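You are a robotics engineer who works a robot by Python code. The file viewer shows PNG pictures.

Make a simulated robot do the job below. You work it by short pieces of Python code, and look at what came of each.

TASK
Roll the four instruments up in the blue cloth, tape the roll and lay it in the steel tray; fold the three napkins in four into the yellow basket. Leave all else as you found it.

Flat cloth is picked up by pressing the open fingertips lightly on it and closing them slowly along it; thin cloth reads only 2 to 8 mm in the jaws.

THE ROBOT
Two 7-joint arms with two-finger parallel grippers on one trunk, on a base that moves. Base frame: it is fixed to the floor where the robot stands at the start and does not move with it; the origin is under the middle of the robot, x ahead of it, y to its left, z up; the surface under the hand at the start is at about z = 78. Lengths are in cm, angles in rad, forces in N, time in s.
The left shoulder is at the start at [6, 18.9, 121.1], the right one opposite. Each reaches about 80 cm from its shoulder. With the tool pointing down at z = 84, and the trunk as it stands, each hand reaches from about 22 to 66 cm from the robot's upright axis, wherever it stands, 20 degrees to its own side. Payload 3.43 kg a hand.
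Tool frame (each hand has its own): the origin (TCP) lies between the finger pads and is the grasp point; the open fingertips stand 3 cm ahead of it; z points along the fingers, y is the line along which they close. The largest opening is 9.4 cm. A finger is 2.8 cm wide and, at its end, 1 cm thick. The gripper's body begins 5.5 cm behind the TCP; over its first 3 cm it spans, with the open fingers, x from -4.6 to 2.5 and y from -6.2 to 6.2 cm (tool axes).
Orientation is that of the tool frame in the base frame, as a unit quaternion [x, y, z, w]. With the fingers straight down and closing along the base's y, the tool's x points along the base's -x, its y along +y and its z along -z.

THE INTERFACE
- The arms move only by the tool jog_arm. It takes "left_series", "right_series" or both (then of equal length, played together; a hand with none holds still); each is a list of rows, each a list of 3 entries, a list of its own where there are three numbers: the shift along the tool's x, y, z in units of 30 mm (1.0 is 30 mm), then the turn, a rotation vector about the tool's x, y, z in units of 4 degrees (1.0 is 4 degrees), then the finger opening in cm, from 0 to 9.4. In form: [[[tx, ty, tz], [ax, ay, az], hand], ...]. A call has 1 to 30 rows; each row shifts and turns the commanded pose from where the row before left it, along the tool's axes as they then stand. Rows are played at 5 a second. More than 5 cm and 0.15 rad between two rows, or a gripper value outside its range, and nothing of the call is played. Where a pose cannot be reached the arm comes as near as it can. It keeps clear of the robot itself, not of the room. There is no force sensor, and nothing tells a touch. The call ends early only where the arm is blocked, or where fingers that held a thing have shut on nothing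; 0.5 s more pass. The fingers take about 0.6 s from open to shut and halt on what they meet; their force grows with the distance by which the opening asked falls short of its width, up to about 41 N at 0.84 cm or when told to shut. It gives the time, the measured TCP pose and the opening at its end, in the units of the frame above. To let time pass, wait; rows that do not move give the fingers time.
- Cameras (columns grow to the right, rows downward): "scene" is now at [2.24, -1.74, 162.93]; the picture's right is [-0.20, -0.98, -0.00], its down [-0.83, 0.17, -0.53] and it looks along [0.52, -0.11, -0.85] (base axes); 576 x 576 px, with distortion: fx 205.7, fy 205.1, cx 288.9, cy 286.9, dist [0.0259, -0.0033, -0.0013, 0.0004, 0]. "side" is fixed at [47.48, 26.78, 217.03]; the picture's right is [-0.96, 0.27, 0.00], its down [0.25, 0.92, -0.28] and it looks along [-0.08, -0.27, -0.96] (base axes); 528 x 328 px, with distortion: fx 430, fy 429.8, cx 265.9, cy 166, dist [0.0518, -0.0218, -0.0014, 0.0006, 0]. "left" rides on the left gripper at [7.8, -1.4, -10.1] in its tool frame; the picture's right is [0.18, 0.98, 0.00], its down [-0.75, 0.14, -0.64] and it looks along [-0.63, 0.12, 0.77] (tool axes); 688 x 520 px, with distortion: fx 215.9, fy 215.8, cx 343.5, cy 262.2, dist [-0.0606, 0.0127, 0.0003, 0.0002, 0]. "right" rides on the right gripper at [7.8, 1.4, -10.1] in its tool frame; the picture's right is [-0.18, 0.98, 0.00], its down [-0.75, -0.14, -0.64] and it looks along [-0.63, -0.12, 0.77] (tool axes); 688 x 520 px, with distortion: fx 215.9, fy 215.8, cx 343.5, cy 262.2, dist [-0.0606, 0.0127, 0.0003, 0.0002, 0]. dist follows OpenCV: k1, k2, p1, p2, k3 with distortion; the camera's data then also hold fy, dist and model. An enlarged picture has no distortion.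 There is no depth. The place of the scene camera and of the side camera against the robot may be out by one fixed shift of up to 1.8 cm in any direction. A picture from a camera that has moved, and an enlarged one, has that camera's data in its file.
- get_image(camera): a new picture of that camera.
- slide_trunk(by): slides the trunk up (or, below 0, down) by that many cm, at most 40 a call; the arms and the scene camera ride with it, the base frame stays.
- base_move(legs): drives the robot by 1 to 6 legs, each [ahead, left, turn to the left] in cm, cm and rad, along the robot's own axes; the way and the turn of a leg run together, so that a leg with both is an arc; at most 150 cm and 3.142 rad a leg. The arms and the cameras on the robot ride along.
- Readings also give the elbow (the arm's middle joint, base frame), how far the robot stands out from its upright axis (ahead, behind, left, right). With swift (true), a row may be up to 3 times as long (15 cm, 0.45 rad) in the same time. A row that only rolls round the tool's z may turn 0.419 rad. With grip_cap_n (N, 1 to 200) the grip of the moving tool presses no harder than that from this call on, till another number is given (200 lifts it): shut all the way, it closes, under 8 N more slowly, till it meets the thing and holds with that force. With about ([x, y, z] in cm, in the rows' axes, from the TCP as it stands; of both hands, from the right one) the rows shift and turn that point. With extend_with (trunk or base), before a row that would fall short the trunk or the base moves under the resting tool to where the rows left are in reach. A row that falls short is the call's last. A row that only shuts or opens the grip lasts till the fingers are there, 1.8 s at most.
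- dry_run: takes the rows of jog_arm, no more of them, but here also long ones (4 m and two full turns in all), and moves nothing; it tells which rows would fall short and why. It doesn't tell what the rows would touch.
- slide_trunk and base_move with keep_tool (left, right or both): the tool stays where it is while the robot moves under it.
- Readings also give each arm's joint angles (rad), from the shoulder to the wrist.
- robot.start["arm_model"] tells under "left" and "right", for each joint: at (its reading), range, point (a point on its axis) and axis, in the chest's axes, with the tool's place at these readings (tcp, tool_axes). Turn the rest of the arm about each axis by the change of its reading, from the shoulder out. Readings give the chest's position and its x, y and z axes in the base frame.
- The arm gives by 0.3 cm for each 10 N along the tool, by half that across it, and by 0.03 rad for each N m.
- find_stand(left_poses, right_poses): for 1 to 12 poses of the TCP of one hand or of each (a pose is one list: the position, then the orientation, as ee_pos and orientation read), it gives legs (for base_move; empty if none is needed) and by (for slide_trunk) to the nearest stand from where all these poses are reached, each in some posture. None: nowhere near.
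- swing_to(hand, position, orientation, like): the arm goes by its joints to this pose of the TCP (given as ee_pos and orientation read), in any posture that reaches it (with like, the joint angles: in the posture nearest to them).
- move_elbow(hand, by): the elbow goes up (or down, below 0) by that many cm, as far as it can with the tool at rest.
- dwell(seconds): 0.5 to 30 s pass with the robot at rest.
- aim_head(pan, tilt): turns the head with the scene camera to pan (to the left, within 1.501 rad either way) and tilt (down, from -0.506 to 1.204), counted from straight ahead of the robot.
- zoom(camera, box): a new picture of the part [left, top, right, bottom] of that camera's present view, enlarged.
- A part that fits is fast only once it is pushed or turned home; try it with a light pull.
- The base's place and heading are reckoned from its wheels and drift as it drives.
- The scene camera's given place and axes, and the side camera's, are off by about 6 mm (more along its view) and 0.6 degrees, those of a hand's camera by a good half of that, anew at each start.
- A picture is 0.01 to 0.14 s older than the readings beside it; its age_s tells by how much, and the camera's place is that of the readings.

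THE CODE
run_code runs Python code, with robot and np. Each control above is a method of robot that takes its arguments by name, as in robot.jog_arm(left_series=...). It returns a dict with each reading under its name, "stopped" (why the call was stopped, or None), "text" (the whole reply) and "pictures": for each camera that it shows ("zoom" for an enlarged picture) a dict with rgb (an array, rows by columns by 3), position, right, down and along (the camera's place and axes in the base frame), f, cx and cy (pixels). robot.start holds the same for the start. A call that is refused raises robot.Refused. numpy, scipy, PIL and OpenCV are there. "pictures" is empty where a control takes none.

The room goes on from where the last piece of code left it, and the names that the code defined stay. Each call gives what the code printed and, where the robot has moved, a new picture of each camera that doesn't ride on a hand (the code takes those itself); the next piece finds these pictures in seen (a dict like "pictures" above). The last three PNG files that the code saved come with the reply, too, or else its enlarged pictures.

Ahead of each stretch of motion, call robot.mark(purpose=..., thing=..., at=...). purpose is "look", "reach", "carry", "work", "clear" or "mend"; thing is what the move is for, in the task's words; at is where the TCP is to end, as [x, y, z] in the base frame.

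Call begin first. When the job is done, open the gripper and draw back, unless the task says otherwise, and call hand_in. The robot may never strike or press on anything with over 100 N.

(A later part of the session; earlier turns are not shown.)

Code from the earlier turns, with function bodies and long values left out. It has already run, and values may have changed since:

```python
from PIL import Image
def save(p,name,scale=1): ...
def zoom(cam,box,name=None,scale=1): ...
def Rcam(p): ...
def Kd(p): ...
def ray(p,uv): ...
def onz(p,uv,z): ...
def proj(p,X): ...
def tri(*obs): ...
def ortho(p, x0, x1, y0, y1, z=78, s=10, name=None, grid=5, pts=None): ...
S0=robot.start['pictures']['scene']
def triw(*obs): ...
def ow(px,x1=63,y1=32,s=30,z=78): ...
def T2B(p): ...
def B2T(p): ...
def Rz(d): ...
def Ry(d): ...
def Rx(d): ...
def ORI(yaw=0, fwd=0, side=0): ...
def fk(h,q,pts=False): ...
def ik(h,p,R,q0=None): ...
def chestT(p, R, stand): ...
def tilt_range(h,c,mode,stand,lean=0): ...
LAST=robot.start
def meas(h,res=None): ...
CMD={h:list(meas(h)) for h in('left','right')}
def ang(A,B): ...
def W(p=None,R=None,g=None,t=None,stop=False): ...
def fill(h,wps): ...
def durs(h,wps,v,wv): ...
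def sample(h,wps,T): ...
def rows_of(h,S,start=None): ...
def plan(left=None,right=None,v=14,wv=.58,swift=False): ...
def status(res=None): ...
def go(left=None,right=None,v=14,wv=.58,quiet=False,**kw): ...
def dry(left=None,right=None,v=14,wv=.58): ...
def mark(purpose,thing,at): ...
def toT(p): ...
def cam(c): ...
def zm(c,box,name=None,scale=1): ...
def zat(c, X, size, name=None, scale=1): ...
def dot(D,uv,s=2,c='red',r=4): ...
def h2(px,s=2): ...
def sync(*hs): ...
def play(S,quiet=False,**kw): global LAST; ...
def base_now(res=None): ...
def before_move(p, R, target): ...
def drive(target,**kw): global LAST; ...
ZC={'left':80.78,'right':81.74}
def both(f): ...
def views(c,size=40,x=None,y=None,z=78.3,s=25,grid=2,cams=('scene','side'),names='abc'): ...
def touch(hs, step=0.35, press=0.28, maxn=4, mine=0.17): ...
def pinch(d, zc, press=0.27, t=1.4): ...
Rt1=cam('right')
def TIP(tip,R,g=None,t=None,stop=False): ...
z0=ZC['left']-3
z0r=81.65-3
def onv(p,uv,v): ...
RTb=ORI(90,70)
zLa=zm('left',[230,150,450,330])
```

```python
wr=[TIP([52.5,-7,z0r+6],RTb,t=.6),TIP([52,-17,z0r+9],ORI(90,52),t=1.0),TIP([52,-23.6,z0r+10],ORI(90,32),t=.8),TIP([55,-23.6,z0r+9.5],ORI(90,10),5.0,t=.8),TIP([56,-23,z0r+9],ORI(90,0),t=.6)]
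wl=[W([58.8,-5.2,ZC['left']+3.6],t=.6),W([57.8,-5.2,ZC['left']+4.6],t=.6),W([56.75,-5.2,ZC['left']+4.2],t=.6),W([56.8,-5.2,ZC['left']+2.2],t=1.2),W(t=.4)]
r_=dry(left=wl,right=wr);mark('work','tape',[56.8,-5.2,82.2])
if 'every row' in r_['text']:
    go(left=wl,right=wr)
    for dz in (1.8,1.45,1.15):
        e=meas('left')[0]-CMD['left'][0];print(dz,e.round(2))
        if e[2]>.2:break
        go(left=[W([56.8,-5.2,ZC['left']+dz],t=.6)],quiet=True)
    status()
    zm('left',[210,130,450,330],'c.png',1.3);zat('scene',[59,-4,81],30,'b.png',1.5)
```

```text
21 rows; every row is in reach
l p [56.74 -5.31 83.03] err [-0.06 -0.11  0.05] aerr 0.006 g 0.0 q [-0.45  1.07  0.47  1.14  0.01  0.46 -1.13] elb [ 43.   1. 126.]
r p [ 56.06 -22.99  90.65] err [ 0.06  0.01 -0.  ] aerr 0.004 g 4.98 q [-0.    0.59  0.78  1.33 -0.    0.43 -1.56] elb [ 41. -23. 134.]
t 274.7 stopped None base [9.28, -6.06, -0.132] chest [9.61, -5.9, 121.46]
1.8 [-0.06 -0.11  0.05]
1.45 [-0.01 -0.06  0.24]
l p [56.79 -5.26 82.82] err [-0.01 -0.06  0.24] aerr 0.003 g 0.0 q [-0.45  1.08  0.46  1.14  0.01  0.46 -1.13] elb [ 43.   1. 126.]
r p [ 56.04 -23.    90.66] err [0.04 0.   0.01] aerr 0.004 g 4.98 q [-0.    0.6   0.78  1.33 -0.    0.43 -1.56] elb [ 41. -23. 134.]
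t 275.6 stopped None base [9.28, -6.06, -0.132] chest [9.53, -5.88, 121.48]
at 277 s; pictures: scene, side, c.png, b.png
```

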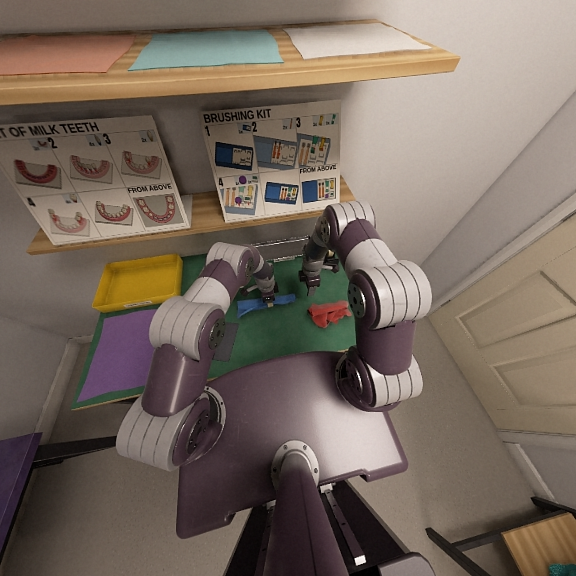

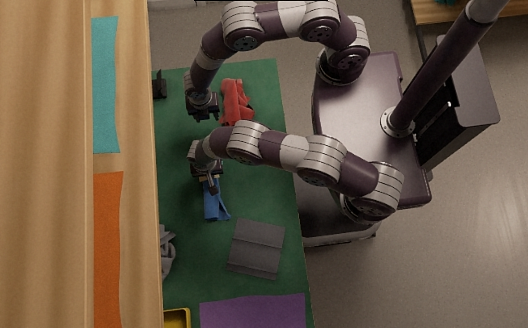

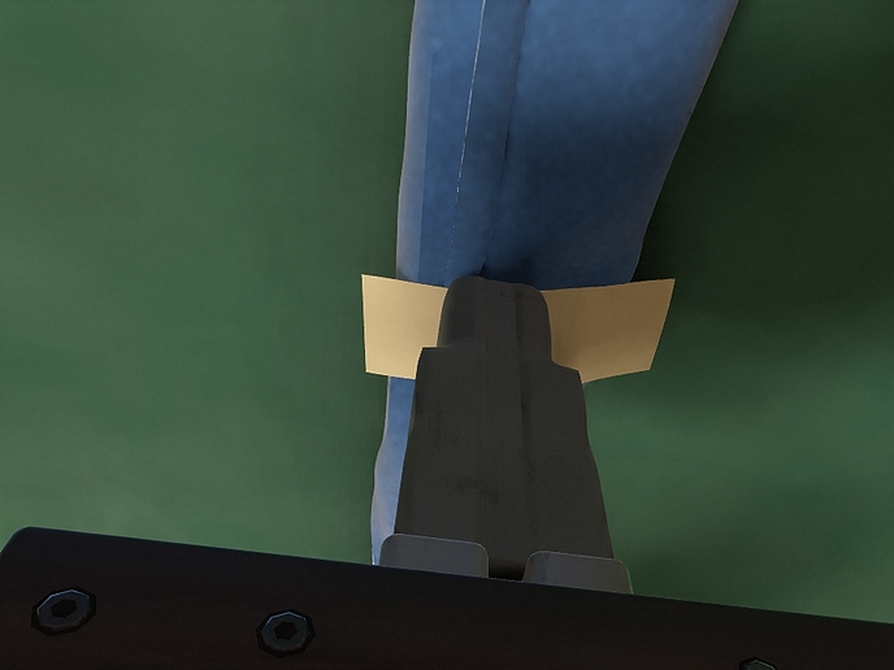

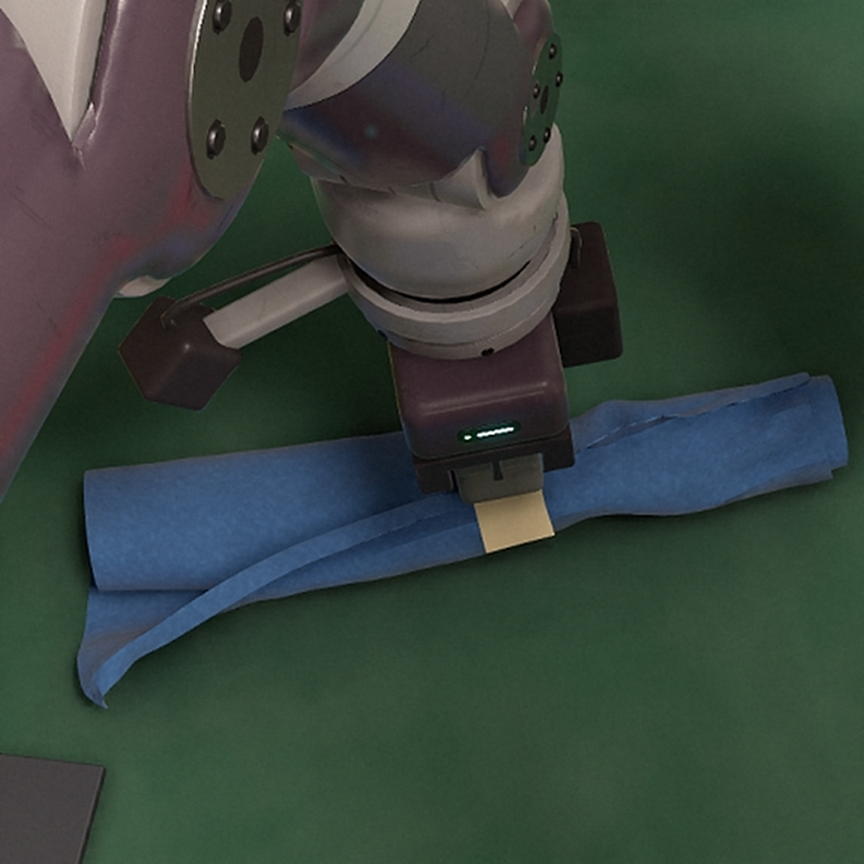

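```python
wl=[W([56.8,-5.0,ZC['left']+4.6],t=.8),W([53,5,ZC['left']+6],t=1.0),W([50,8,ZC['left']+4.5],ORI(-90,0,-12),t=.8)]
wr=[W([56.5,-21,90],t=.8),W([57.8,-10,88],t=1.0),W([58.1,-4.9,ZC['right']+4.2],None,5.4,t=.8)]
r_=dry(left=wl,right=wr);mark('reach','blue cloth roll',[58.1,-4.9,82])
if 'every row' in r_['text']:
    go(left=wl,right=wr)
    pR=zm('right',[230,100,470,330],'b.png',1.3);pL=zm('left',[200,60,560,360],'c.png',1.3)
    ortho(pR,52,65,-14,2,z=80.6,s=45,name='a.png',grid=1)
```

```text
13 rows; every row is in reach
l p [49.98  7.99 85.28] err [-0.02 -0.01  0.  ] aerr 0.007 g 0.0 q [-0.07  0.57  0.97  1.37  0.81  0.3  -2.29] elb [ 41.  13. 131.]
r p [58.22 -4.84 85.86] err [ 0.12  0.06 -0.08] aerr 0.006 g 5.28 q [-0.41  0.93  0.59  1.08 -0.01  0.55 -1.14] elb [ 42. -12. 128.]
t 281.0 stopped None base [9.28, -6.06, -0.132] chest [9.62, -5.81, 120.78]
at 281 s; pictures: scene, side, b.png, c.png, a.png
```

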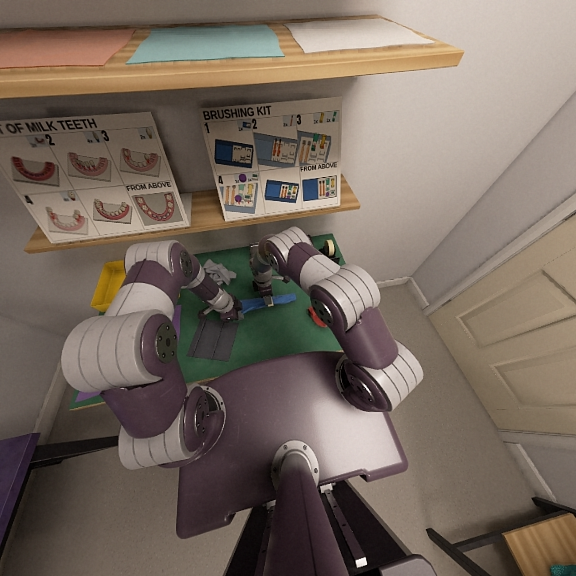

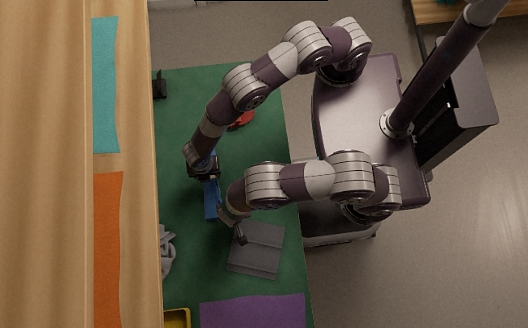

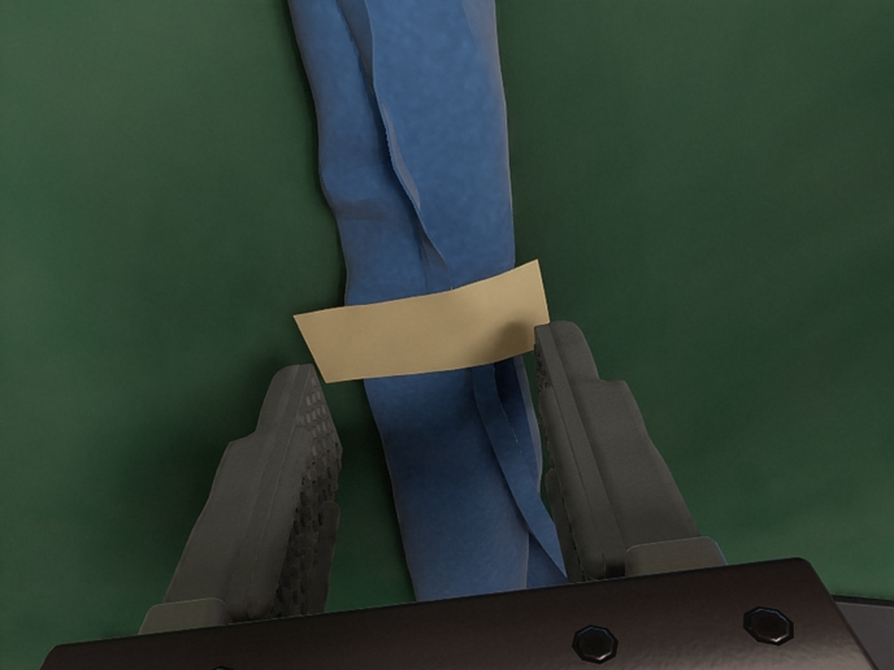

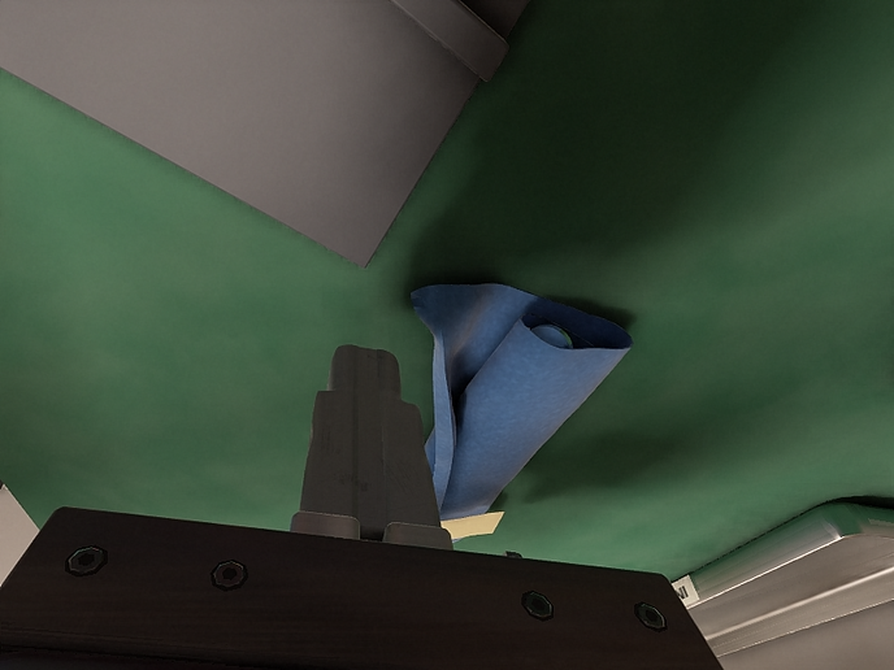

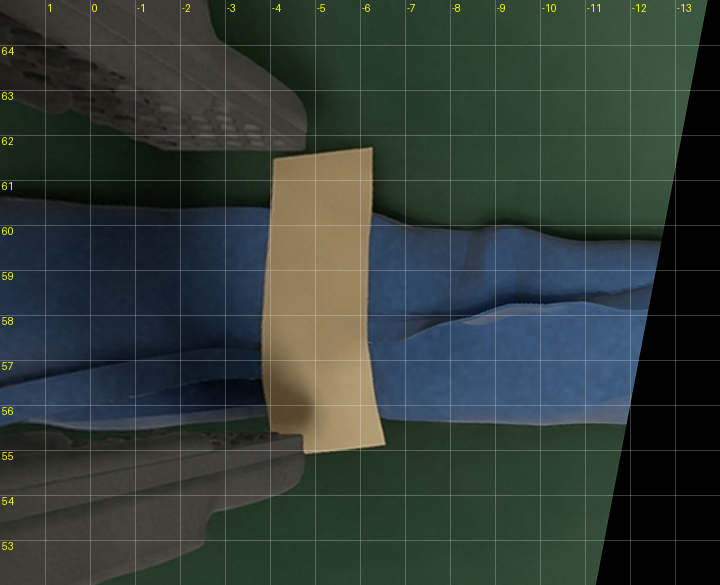

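```python
mark('work','tape',[58.0,-5.1,81.95])
go(right=[W([57.95,-5.15,ZC['right']+3.6],None,4.5,t=.6,stop=True),W([57.95,-5.15,ZC['right']+1.5],None,4.7,t=.8),W([57.95,-5.15,ZC['right']+.25],t=.6)],quiet=True)
zm('right',[260,130,440,300],'a.png',1.0)
go(right=[W(g=2.5,t=1.0),W(t=.8)],grip_cap_n=14)
zm('right',[230,100,470,330],'b.png',1.3);pL=zm('left',[330,150,470,290],'c.png',1.3)
```

```text
l p [49.98  8.01 85.29] err [-0.02  0.01  0.01] aerr 0.005 g 0.0 q [-0.07  0.57  0.97  1.37  0.81  0.3  -2.28] elb [ 41.  13. 131.]
r p [58.08 -5.18 81.95] err [ 0.13 -0.03 -0.04] aerr 0.008 g 2.41 q [-0.41  1.04  0.58  1.01 -0.01  0.51 -1.15] elb [ 43. -12. 125.]
t 287.3 stopped None base [9.28, -6.06, -0.132] chest [9.62, -5.79, 120.78]
at 288 s; pictures: scene, side, a.png, b.png, c.png
```

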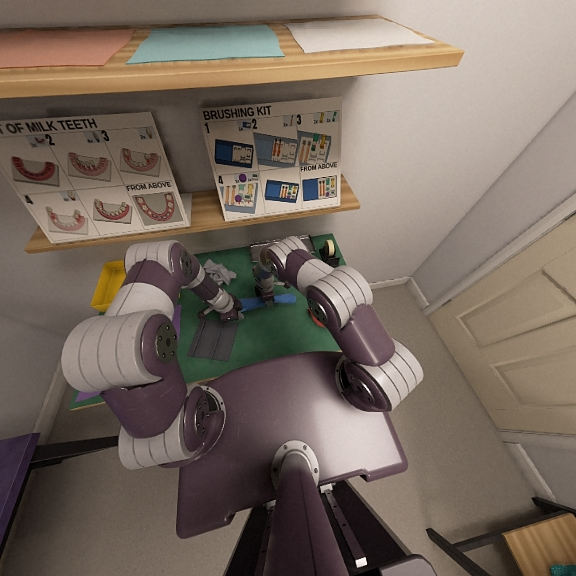

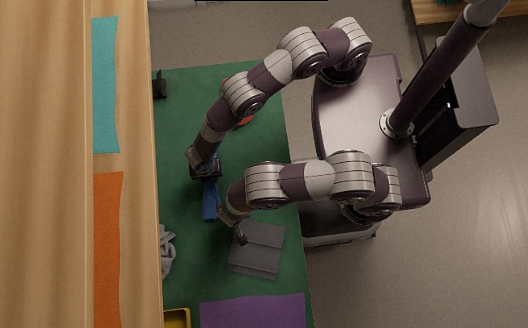

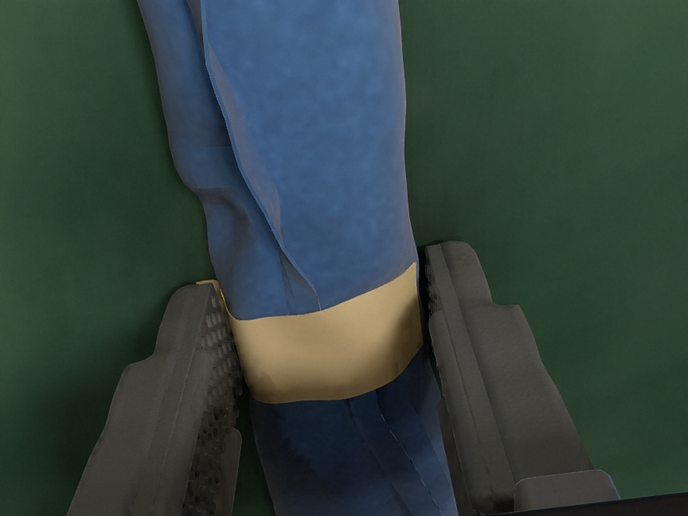

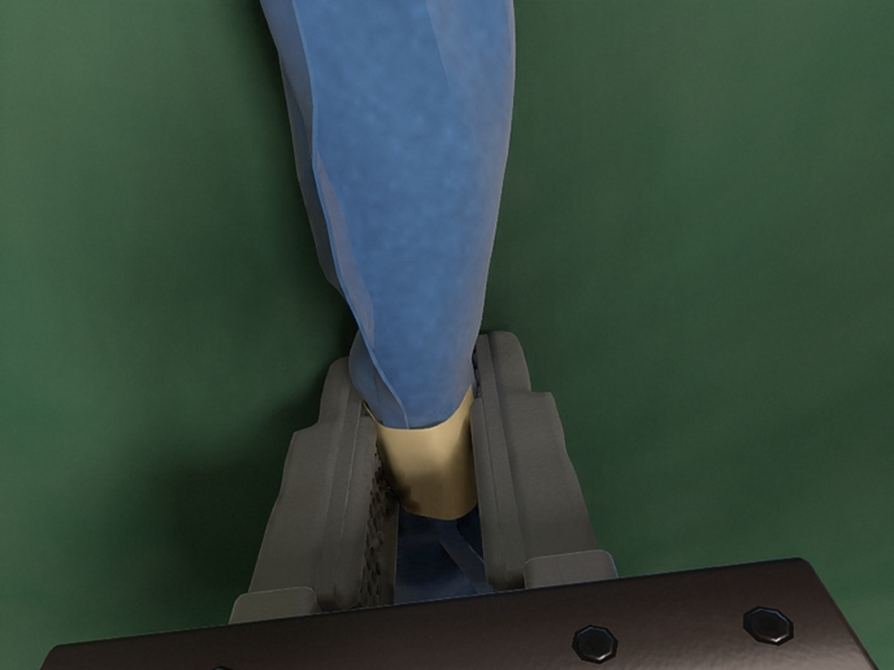

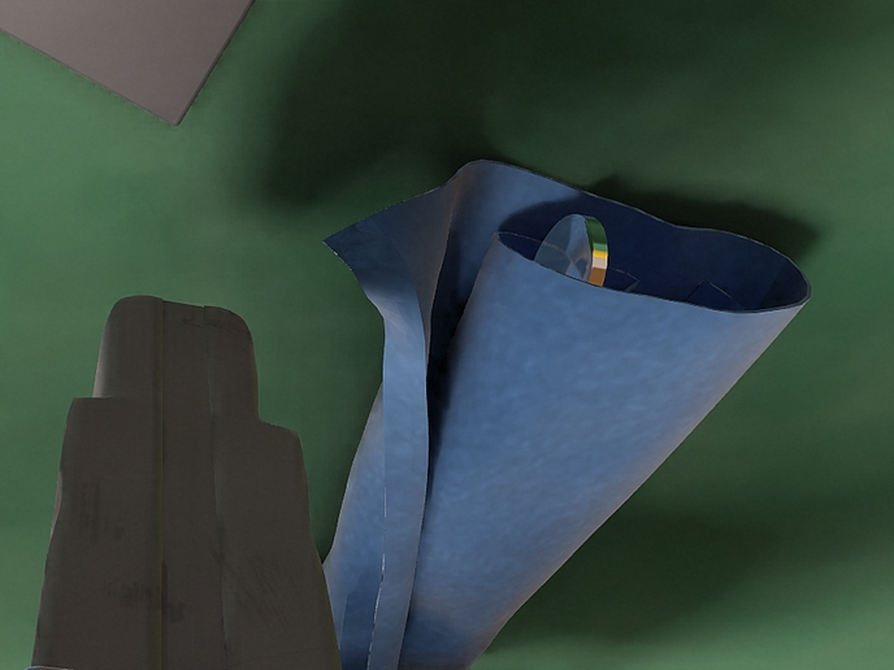

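```python
pD=zat('side',[58,7,80],12,'a.png',2);pS=zat('scene',[58,7,80],12,'b.png',1.3)
for n,px in[('mirror top',(590,215)),('top edge mid',(640,293)),('top edge front',(497,233)),('rear',(810,292)),('bottom edge',(620,205))]:
    print(n,[onz(pL,h2(px,1.3),z).round(1).tolist() for z in (77.9,79,80,81)])
print(pL['position'])
```

```text
mirror top [[57.0, 8.7, 77.9], [56.4, 9.4, 79.0], [55.9, 9.9, 80.0], [55.3, 10.5, 81.0]]
top edge mid [[58.7, 7.4, 77.9], [58.0, 8.1, 79.0], [57.4, 8.8, 80.0], [56.7, 9.4, 81.0]]
top edge front [[55.6, 8.1, 77.9], [55.1, 8.7, 79.0], [54.6, 9.3, 80.0], [54.2, 10.0, 81.0]]
rear [[61.8, 8.1, 77.9], [60.8, 8.8, 79.0], [60.0, 9.4, 80.0], [59.2, 10.0, 81.0]]
bottom edge [[57.4, 9.0, 77.9], [56.8, 9.6, 79.0], [56.2, 10.2, 80.0], [55.7, 10.7, 81.0]]
[48.54073411 17.6794466  93.61      ]
at 293 s; pictures: a.png, b.png
```

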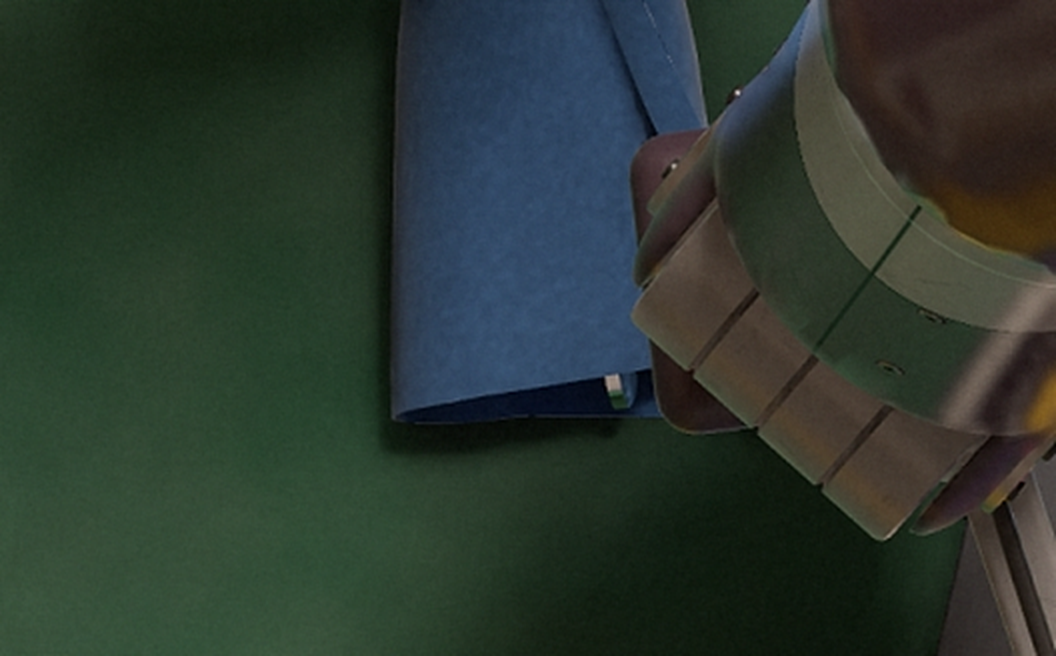

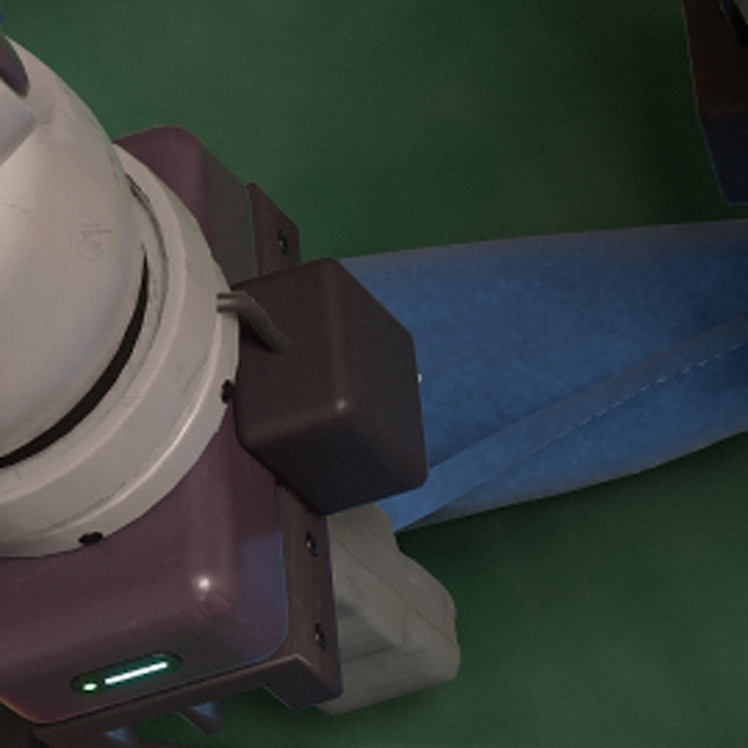

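```python
Rb=ORI(0,0,-62);gb=4.0
def blade(v,dz=.55,u=57.2,t=None,stop=False): return TIP(np.array([u,v,z0+dz])-Rb[:,1]*(gb/2+1),Rb,gb,t,stop)
C=np.array(LAST['chest position']);stand=(*B2T(C)[:2],np.degrees(base_now()[2]),C[2])
w=blade(11.5)
for q0 in ([0.3,1.2,.6,1,-1.9,-1.4,0],[0.3,1.2,.6,1,1.3,.9,0]):
    q,e=ik('left',*chestT(w['p'],w['R'],stand),q0);print(q.round(2),round(e,2))
for via in ([W([45,13,89],ORI(-45,0,0),t=1.0),W([44,16,90],ORI(-20,22,-8),t=1.0),W([52,18,87],ORI(-5,18,-42),t=1.2)],
            [W([44,12,89],ORI(-50,5,0),t=1.0),W([47,16,90],ORI(-25,25,-12),t=1.0),W([53,18,87],ORI(-5,15,-45),t=1.2)],
            [W([46,12,89],ORI(-50,15,5),t=1.0),W([50,16,89],ORI(-25,30,-15),t=1.0),W([54,18,87],ORI(-5,15,-47),t=1.2)]):
    dry(left=via+[blade(13,1.5),blade(11.5),blade(7)])
```

```text
[ 0.37  1.47  0.32  0.95 -2.1  -1.26  1.96] 0.0
[ 0.32  1.55 -0.21  1.62  1.21  0.92 -1.4 ] 4.83
27 rows; left hand would fall short: row 21, 22, 23 (row 21: joint 6 at its end (1 is at the shoulder); short by 1.7 cm and 0.105 rad; another posture of the arm reaches the last pose; with extend_with the robot looks for a place from which the rows are in reach)
25 rows; left hand would fall short: row 19, 20, 21 (row 19: joint 6 at its end (1 is at the shoulder); short by 1.6 cm and 0.087 rad; another posture of the arm reaches the last pose; with extend_with the robot looks for a place from which the rows are in reach)
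25 rows; every row is in reach
at 297 s; pictures: scene, side
```

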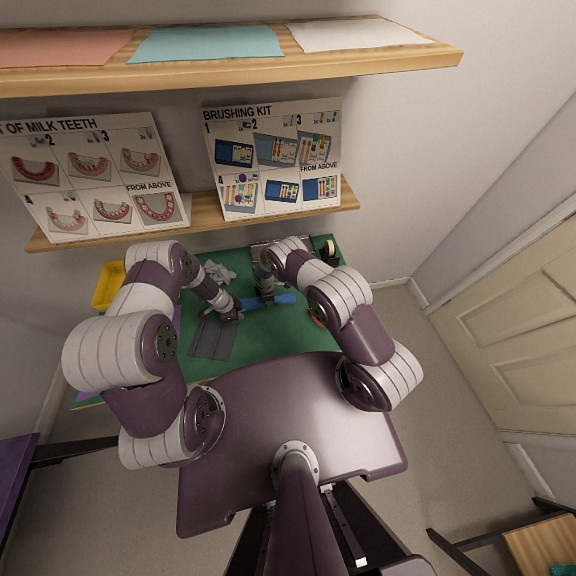

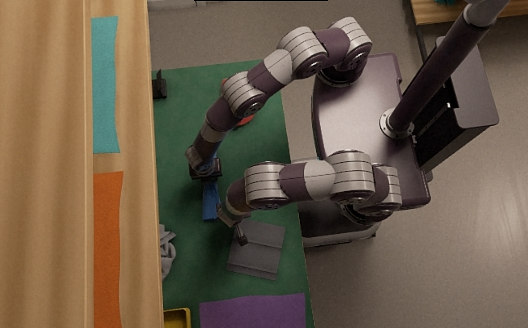

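```python
mark('mend','mirror instrument',blade(7)['p'])
go(left=via+[blade(13,1.5,t=1.0),blade(11.5,.8,t=.6)])
pL=zm('left',[240,130,460,330],'a.png',1.5);pD=zat('side',[58,9,80],14,'b.png',2);zat('scene',[58,9,80],14,'c.png',1.3)
```

```text
l p [57.16 12.8  82.62] err [-0.04  0.06 -0.02] aerr 0.003 g 4.06 q [ 0.38  1.5   0.24  1.02 -2.1  -1.25  1.94] elb [ 45.  26. 116.]
r p [58.09 -5.14 81.96] err [ 0.14  0.01 -0.03] aerr 0.008 g 2.41 q [-0.41  1.05  0.58  1.01 -0.01  0.5  -1.15] elb [ 43. -12. 125.]
t 303.3 stopped None base [9.28, -6.06, -0.132] chest [9.66, -5.71, 121.12]
at 303 s; pictures: scene, side, a.png, b.png, c.png
```

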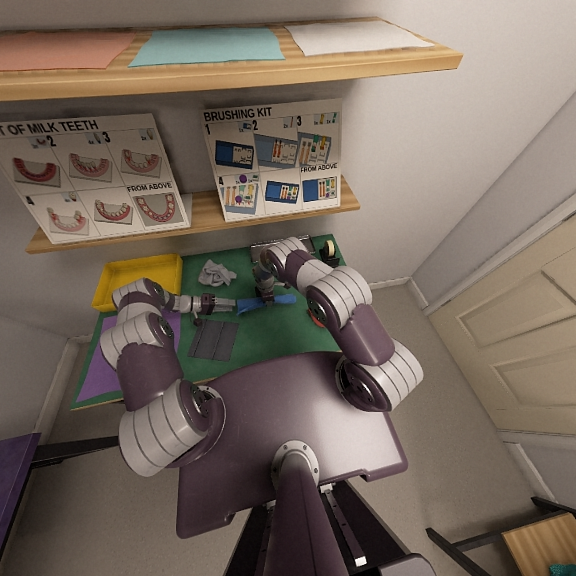

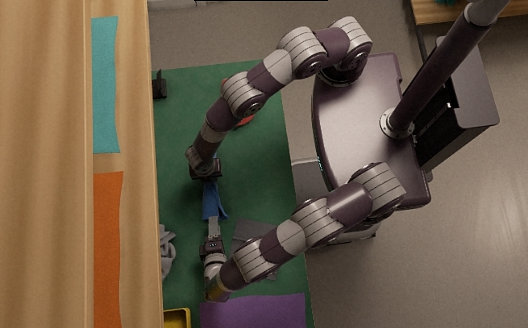

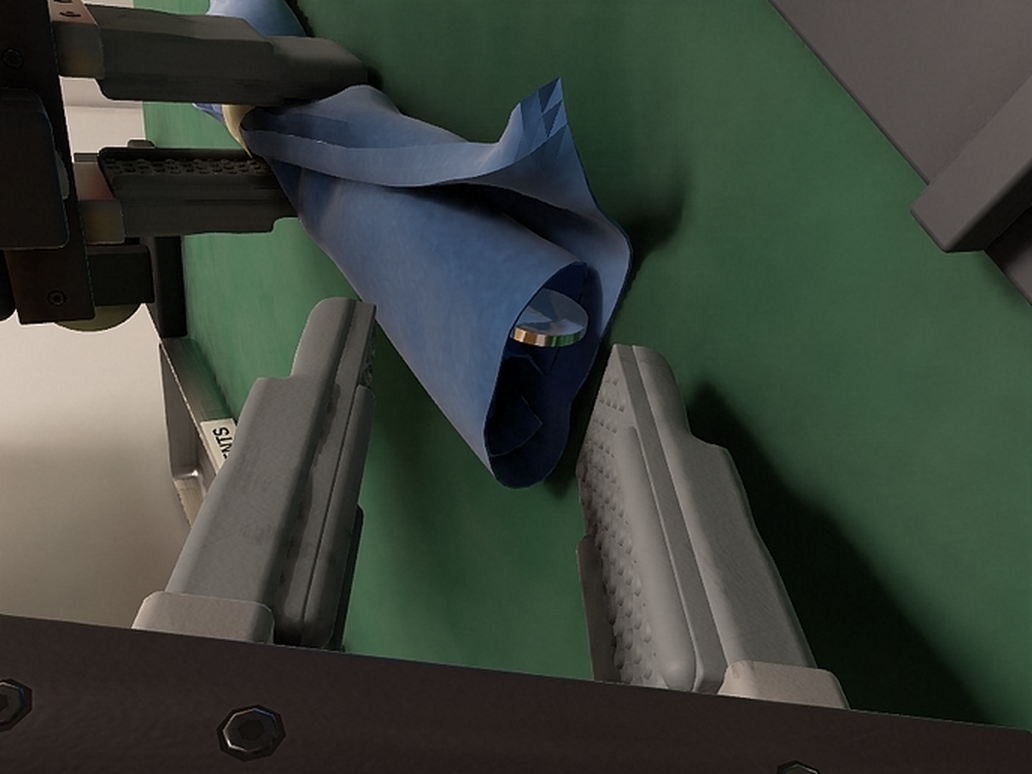

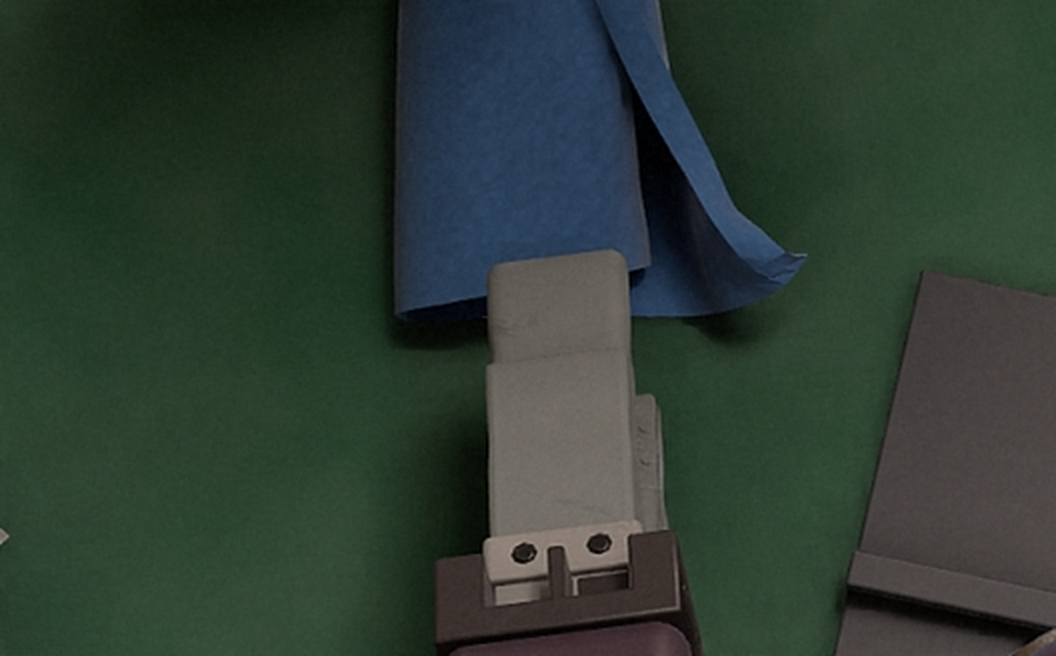

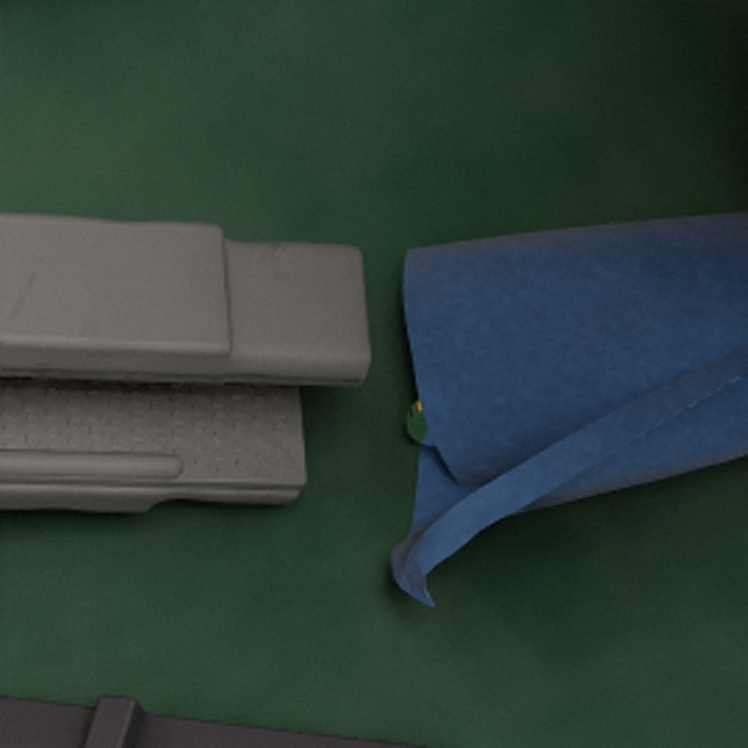

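```python
for n,px in[('rim',(551,340)),('mouth front',(580,263)),('mouth top',(505,340)),('mouth rear',(515,487)),('mouth bottom',(598,355)),('bottom rear',(570,420))]:
    print(n,[(onv(pL,h2(px,1.5),v)-[0,0,z0]).round(1).tolist() for v in (8.5,9.3)])
p,R,g=meas('left');c=[p+R@[1.4,g/2+e,3] for e in(0,1)];print(np.round(np.array(c)-[0,0,z0],2),proj(pL,c)*1.5)
```

```text
rim [[57.2, 8.5, 1.2], [56.7, 9.3, 1.8]]
mouth front [[55.5, 8.5, 0.9], [55.1, 9.3, 1.6]]
mouth top [[57.1, 8.5, 2.3], [56.6, 9.3, 2.9]]
mouth rear [[61.3, 8.5, 1.1], [60.6, 9.3, 1.7]]
mouth bottom [[57.7, 8.5, -0.2], [57.2, 9.3, 0.5]]
bottom rear [[59.5, 8.5, 0.0], [58.8, 9.3, 0.7]]
[[55.76 11.09  1.65]
 [55.76 11.56  0.76]] [[620.6617715  340.84931312]
 [673.80579552 349.95446069]]
at 303 s; pictures: none, as the robot has not moved
```

```python
go(left=[blade(10.3,.75,57.6,t=.6),blade(6.9,.6,57.6,t=1.6)])
zm('left',[240,130,460,330],'a.png',1.2)
go(left=[blade(9.0,.9,57.6,t=.6),blade(12,1.6,57.3,t=.6)])
pL=zm('left',[240,130,460,330],'b.png',1.5);zat('scene',[58,-4,80],34,'c.png',1.5)
```

```text
l p [57.51  8.25 82.45] err [-0.09  0.11  0.01] aerr 0.002 g 4.06 q [ 0.27  1.47  0.28  1.06 -1.99 -1.2   1.91] elb [ 46.  23. 117.]
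r p [58.09 -5.15 81.96] err [ 0.14 -0.   -0.03] aerr 0.007 g 2.41 q [-0.41  1.05  0.58  1.01 -0.01  0.5  -1.15] elb [ 43. -12. 125.]
t 306.1 stopped None base [9.28, -6.06, -0.132] chest [9.65, -5.71, 121.12]
l p [57.25 13.27 83.39] err [-0.05  0.03 -0.05] aerr 0.004 g 4.06 q [ 0.39  1.47  0.25  1.04 -2.1  -1.26  1.94] elb [ 45.  26. 117.]
r p [58.1  -5.14 81.96] err [ 0.15  0.01 -0.03] aerr 0.008 g 2.41 q [-0.41  1.05  0.58  1.01 -0.01  0.5  -1.15] elb [ 43. -12. 125.]
t 308.3 stopped None base [9.28, -6.06, -0.132] chest [9.66, -5.71, 121.12]
at 309 s; pictures: scene, side, a.png, b.png, c.png
```

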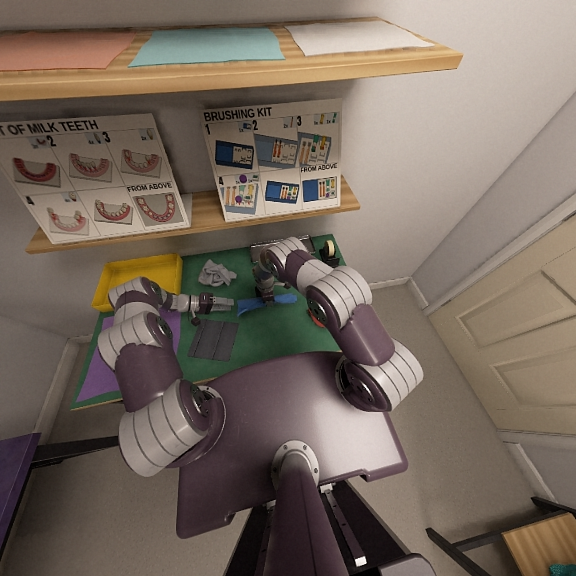

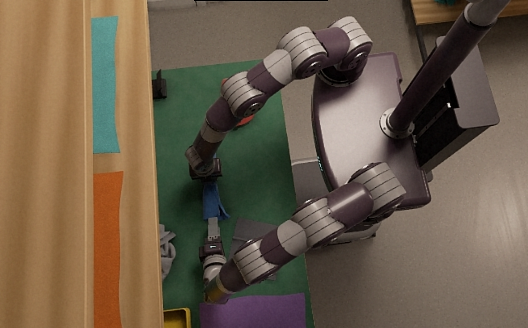

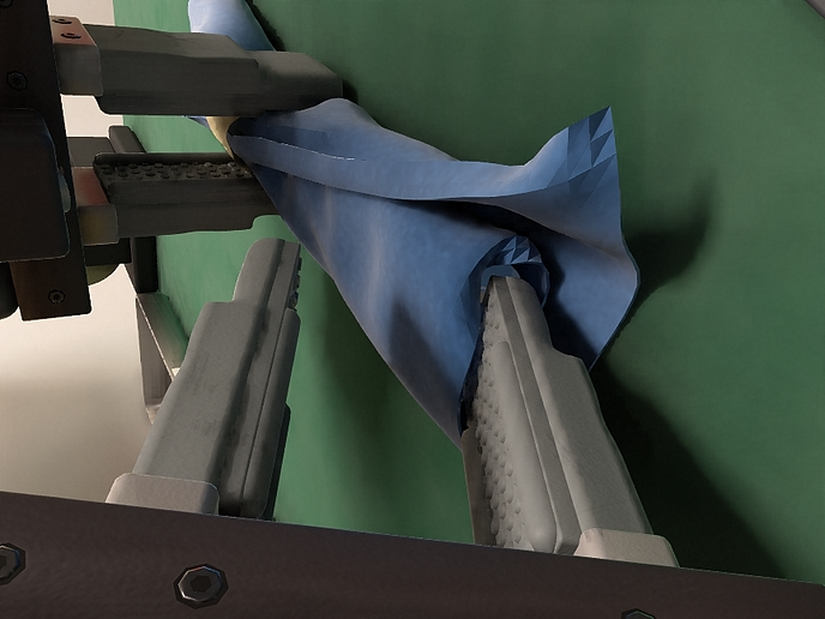

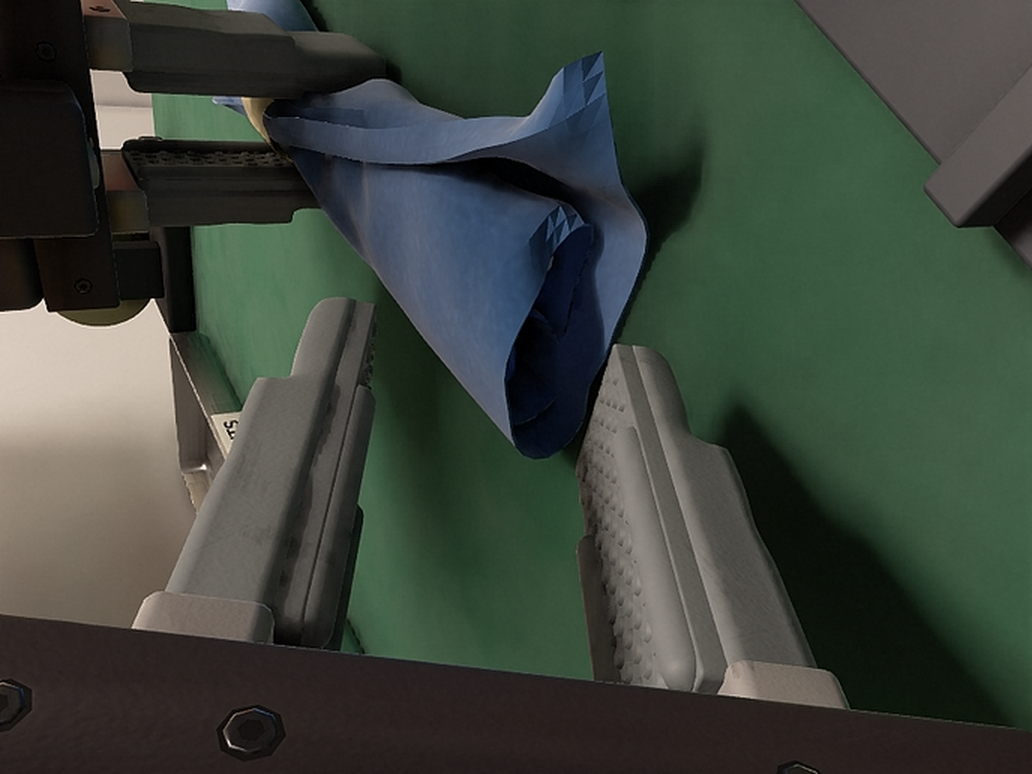

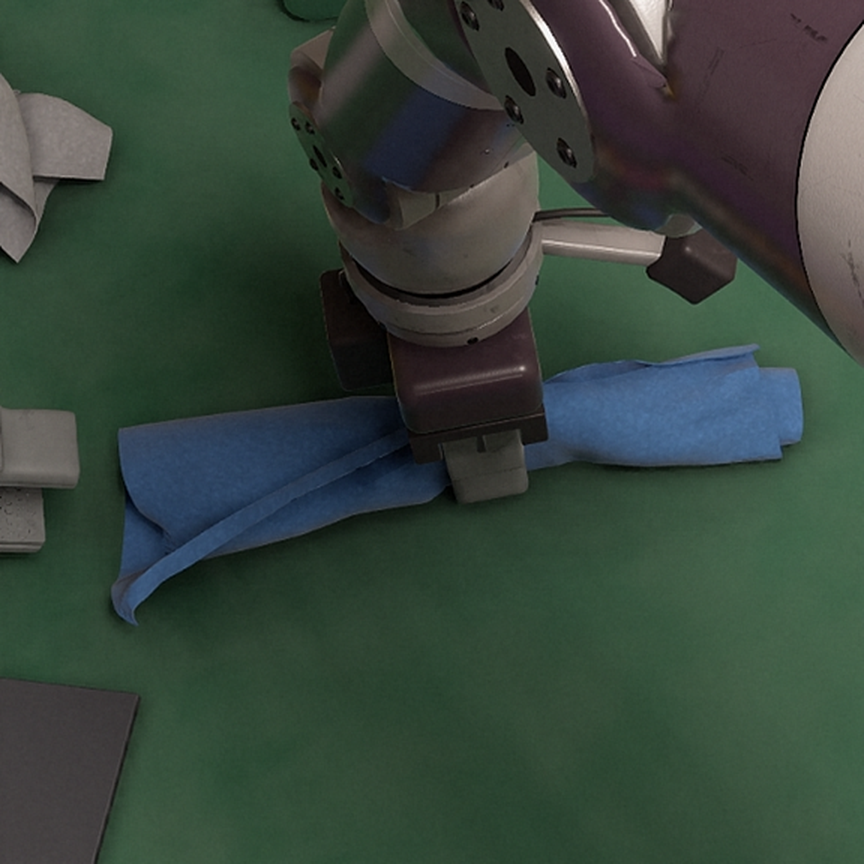

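```python
pz=zm('left',[320,170,400,260],'a.png',1.5)
im=Image.open('a.png');im=im.point(lambda v:min(255,int(255*(v/255)**.55)));im.save('a.png')
zat('side',[57,6,80],12,'b.png',2)
```

```text
at 314 s; pictures: a.png, b.png
```

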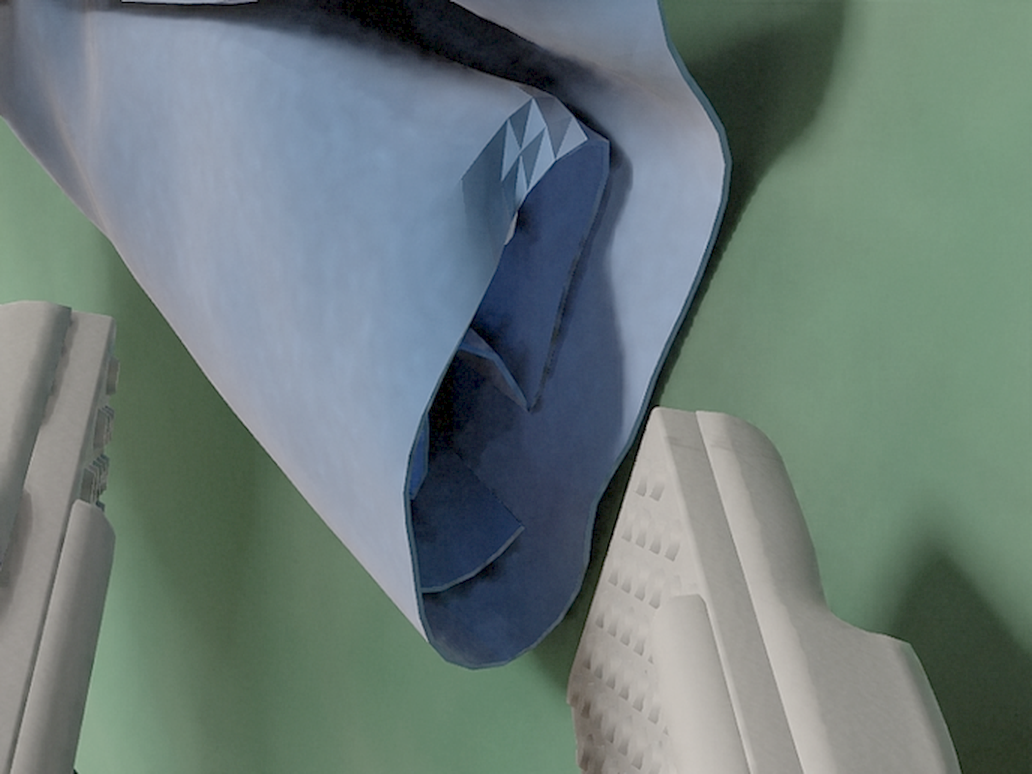

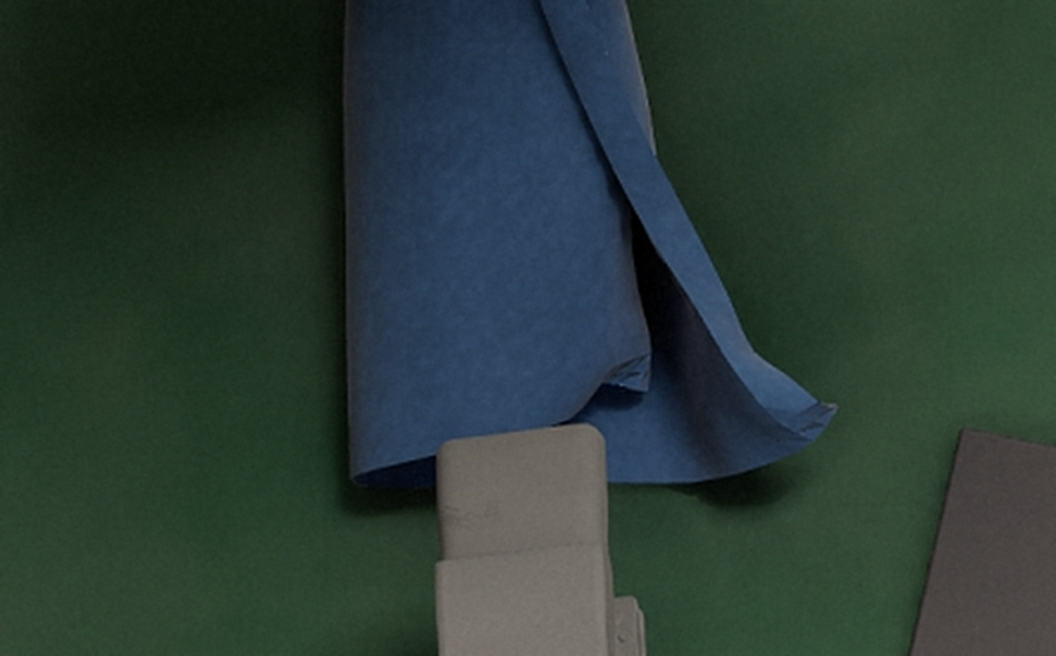

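```python
zTs=toT(zoom('scene',[235,225,345,275],'a.png',2))
ortho(toT(S0),70,100,-45,10,z=80.8,s=20,name='b.png',grid=2)
ortho(Rt1,70,100,-45,10,z=81.0,s=20,name='c.png',grid=2)
```

```text
at 318 s; pictures: a.png, b.png, c.png
```

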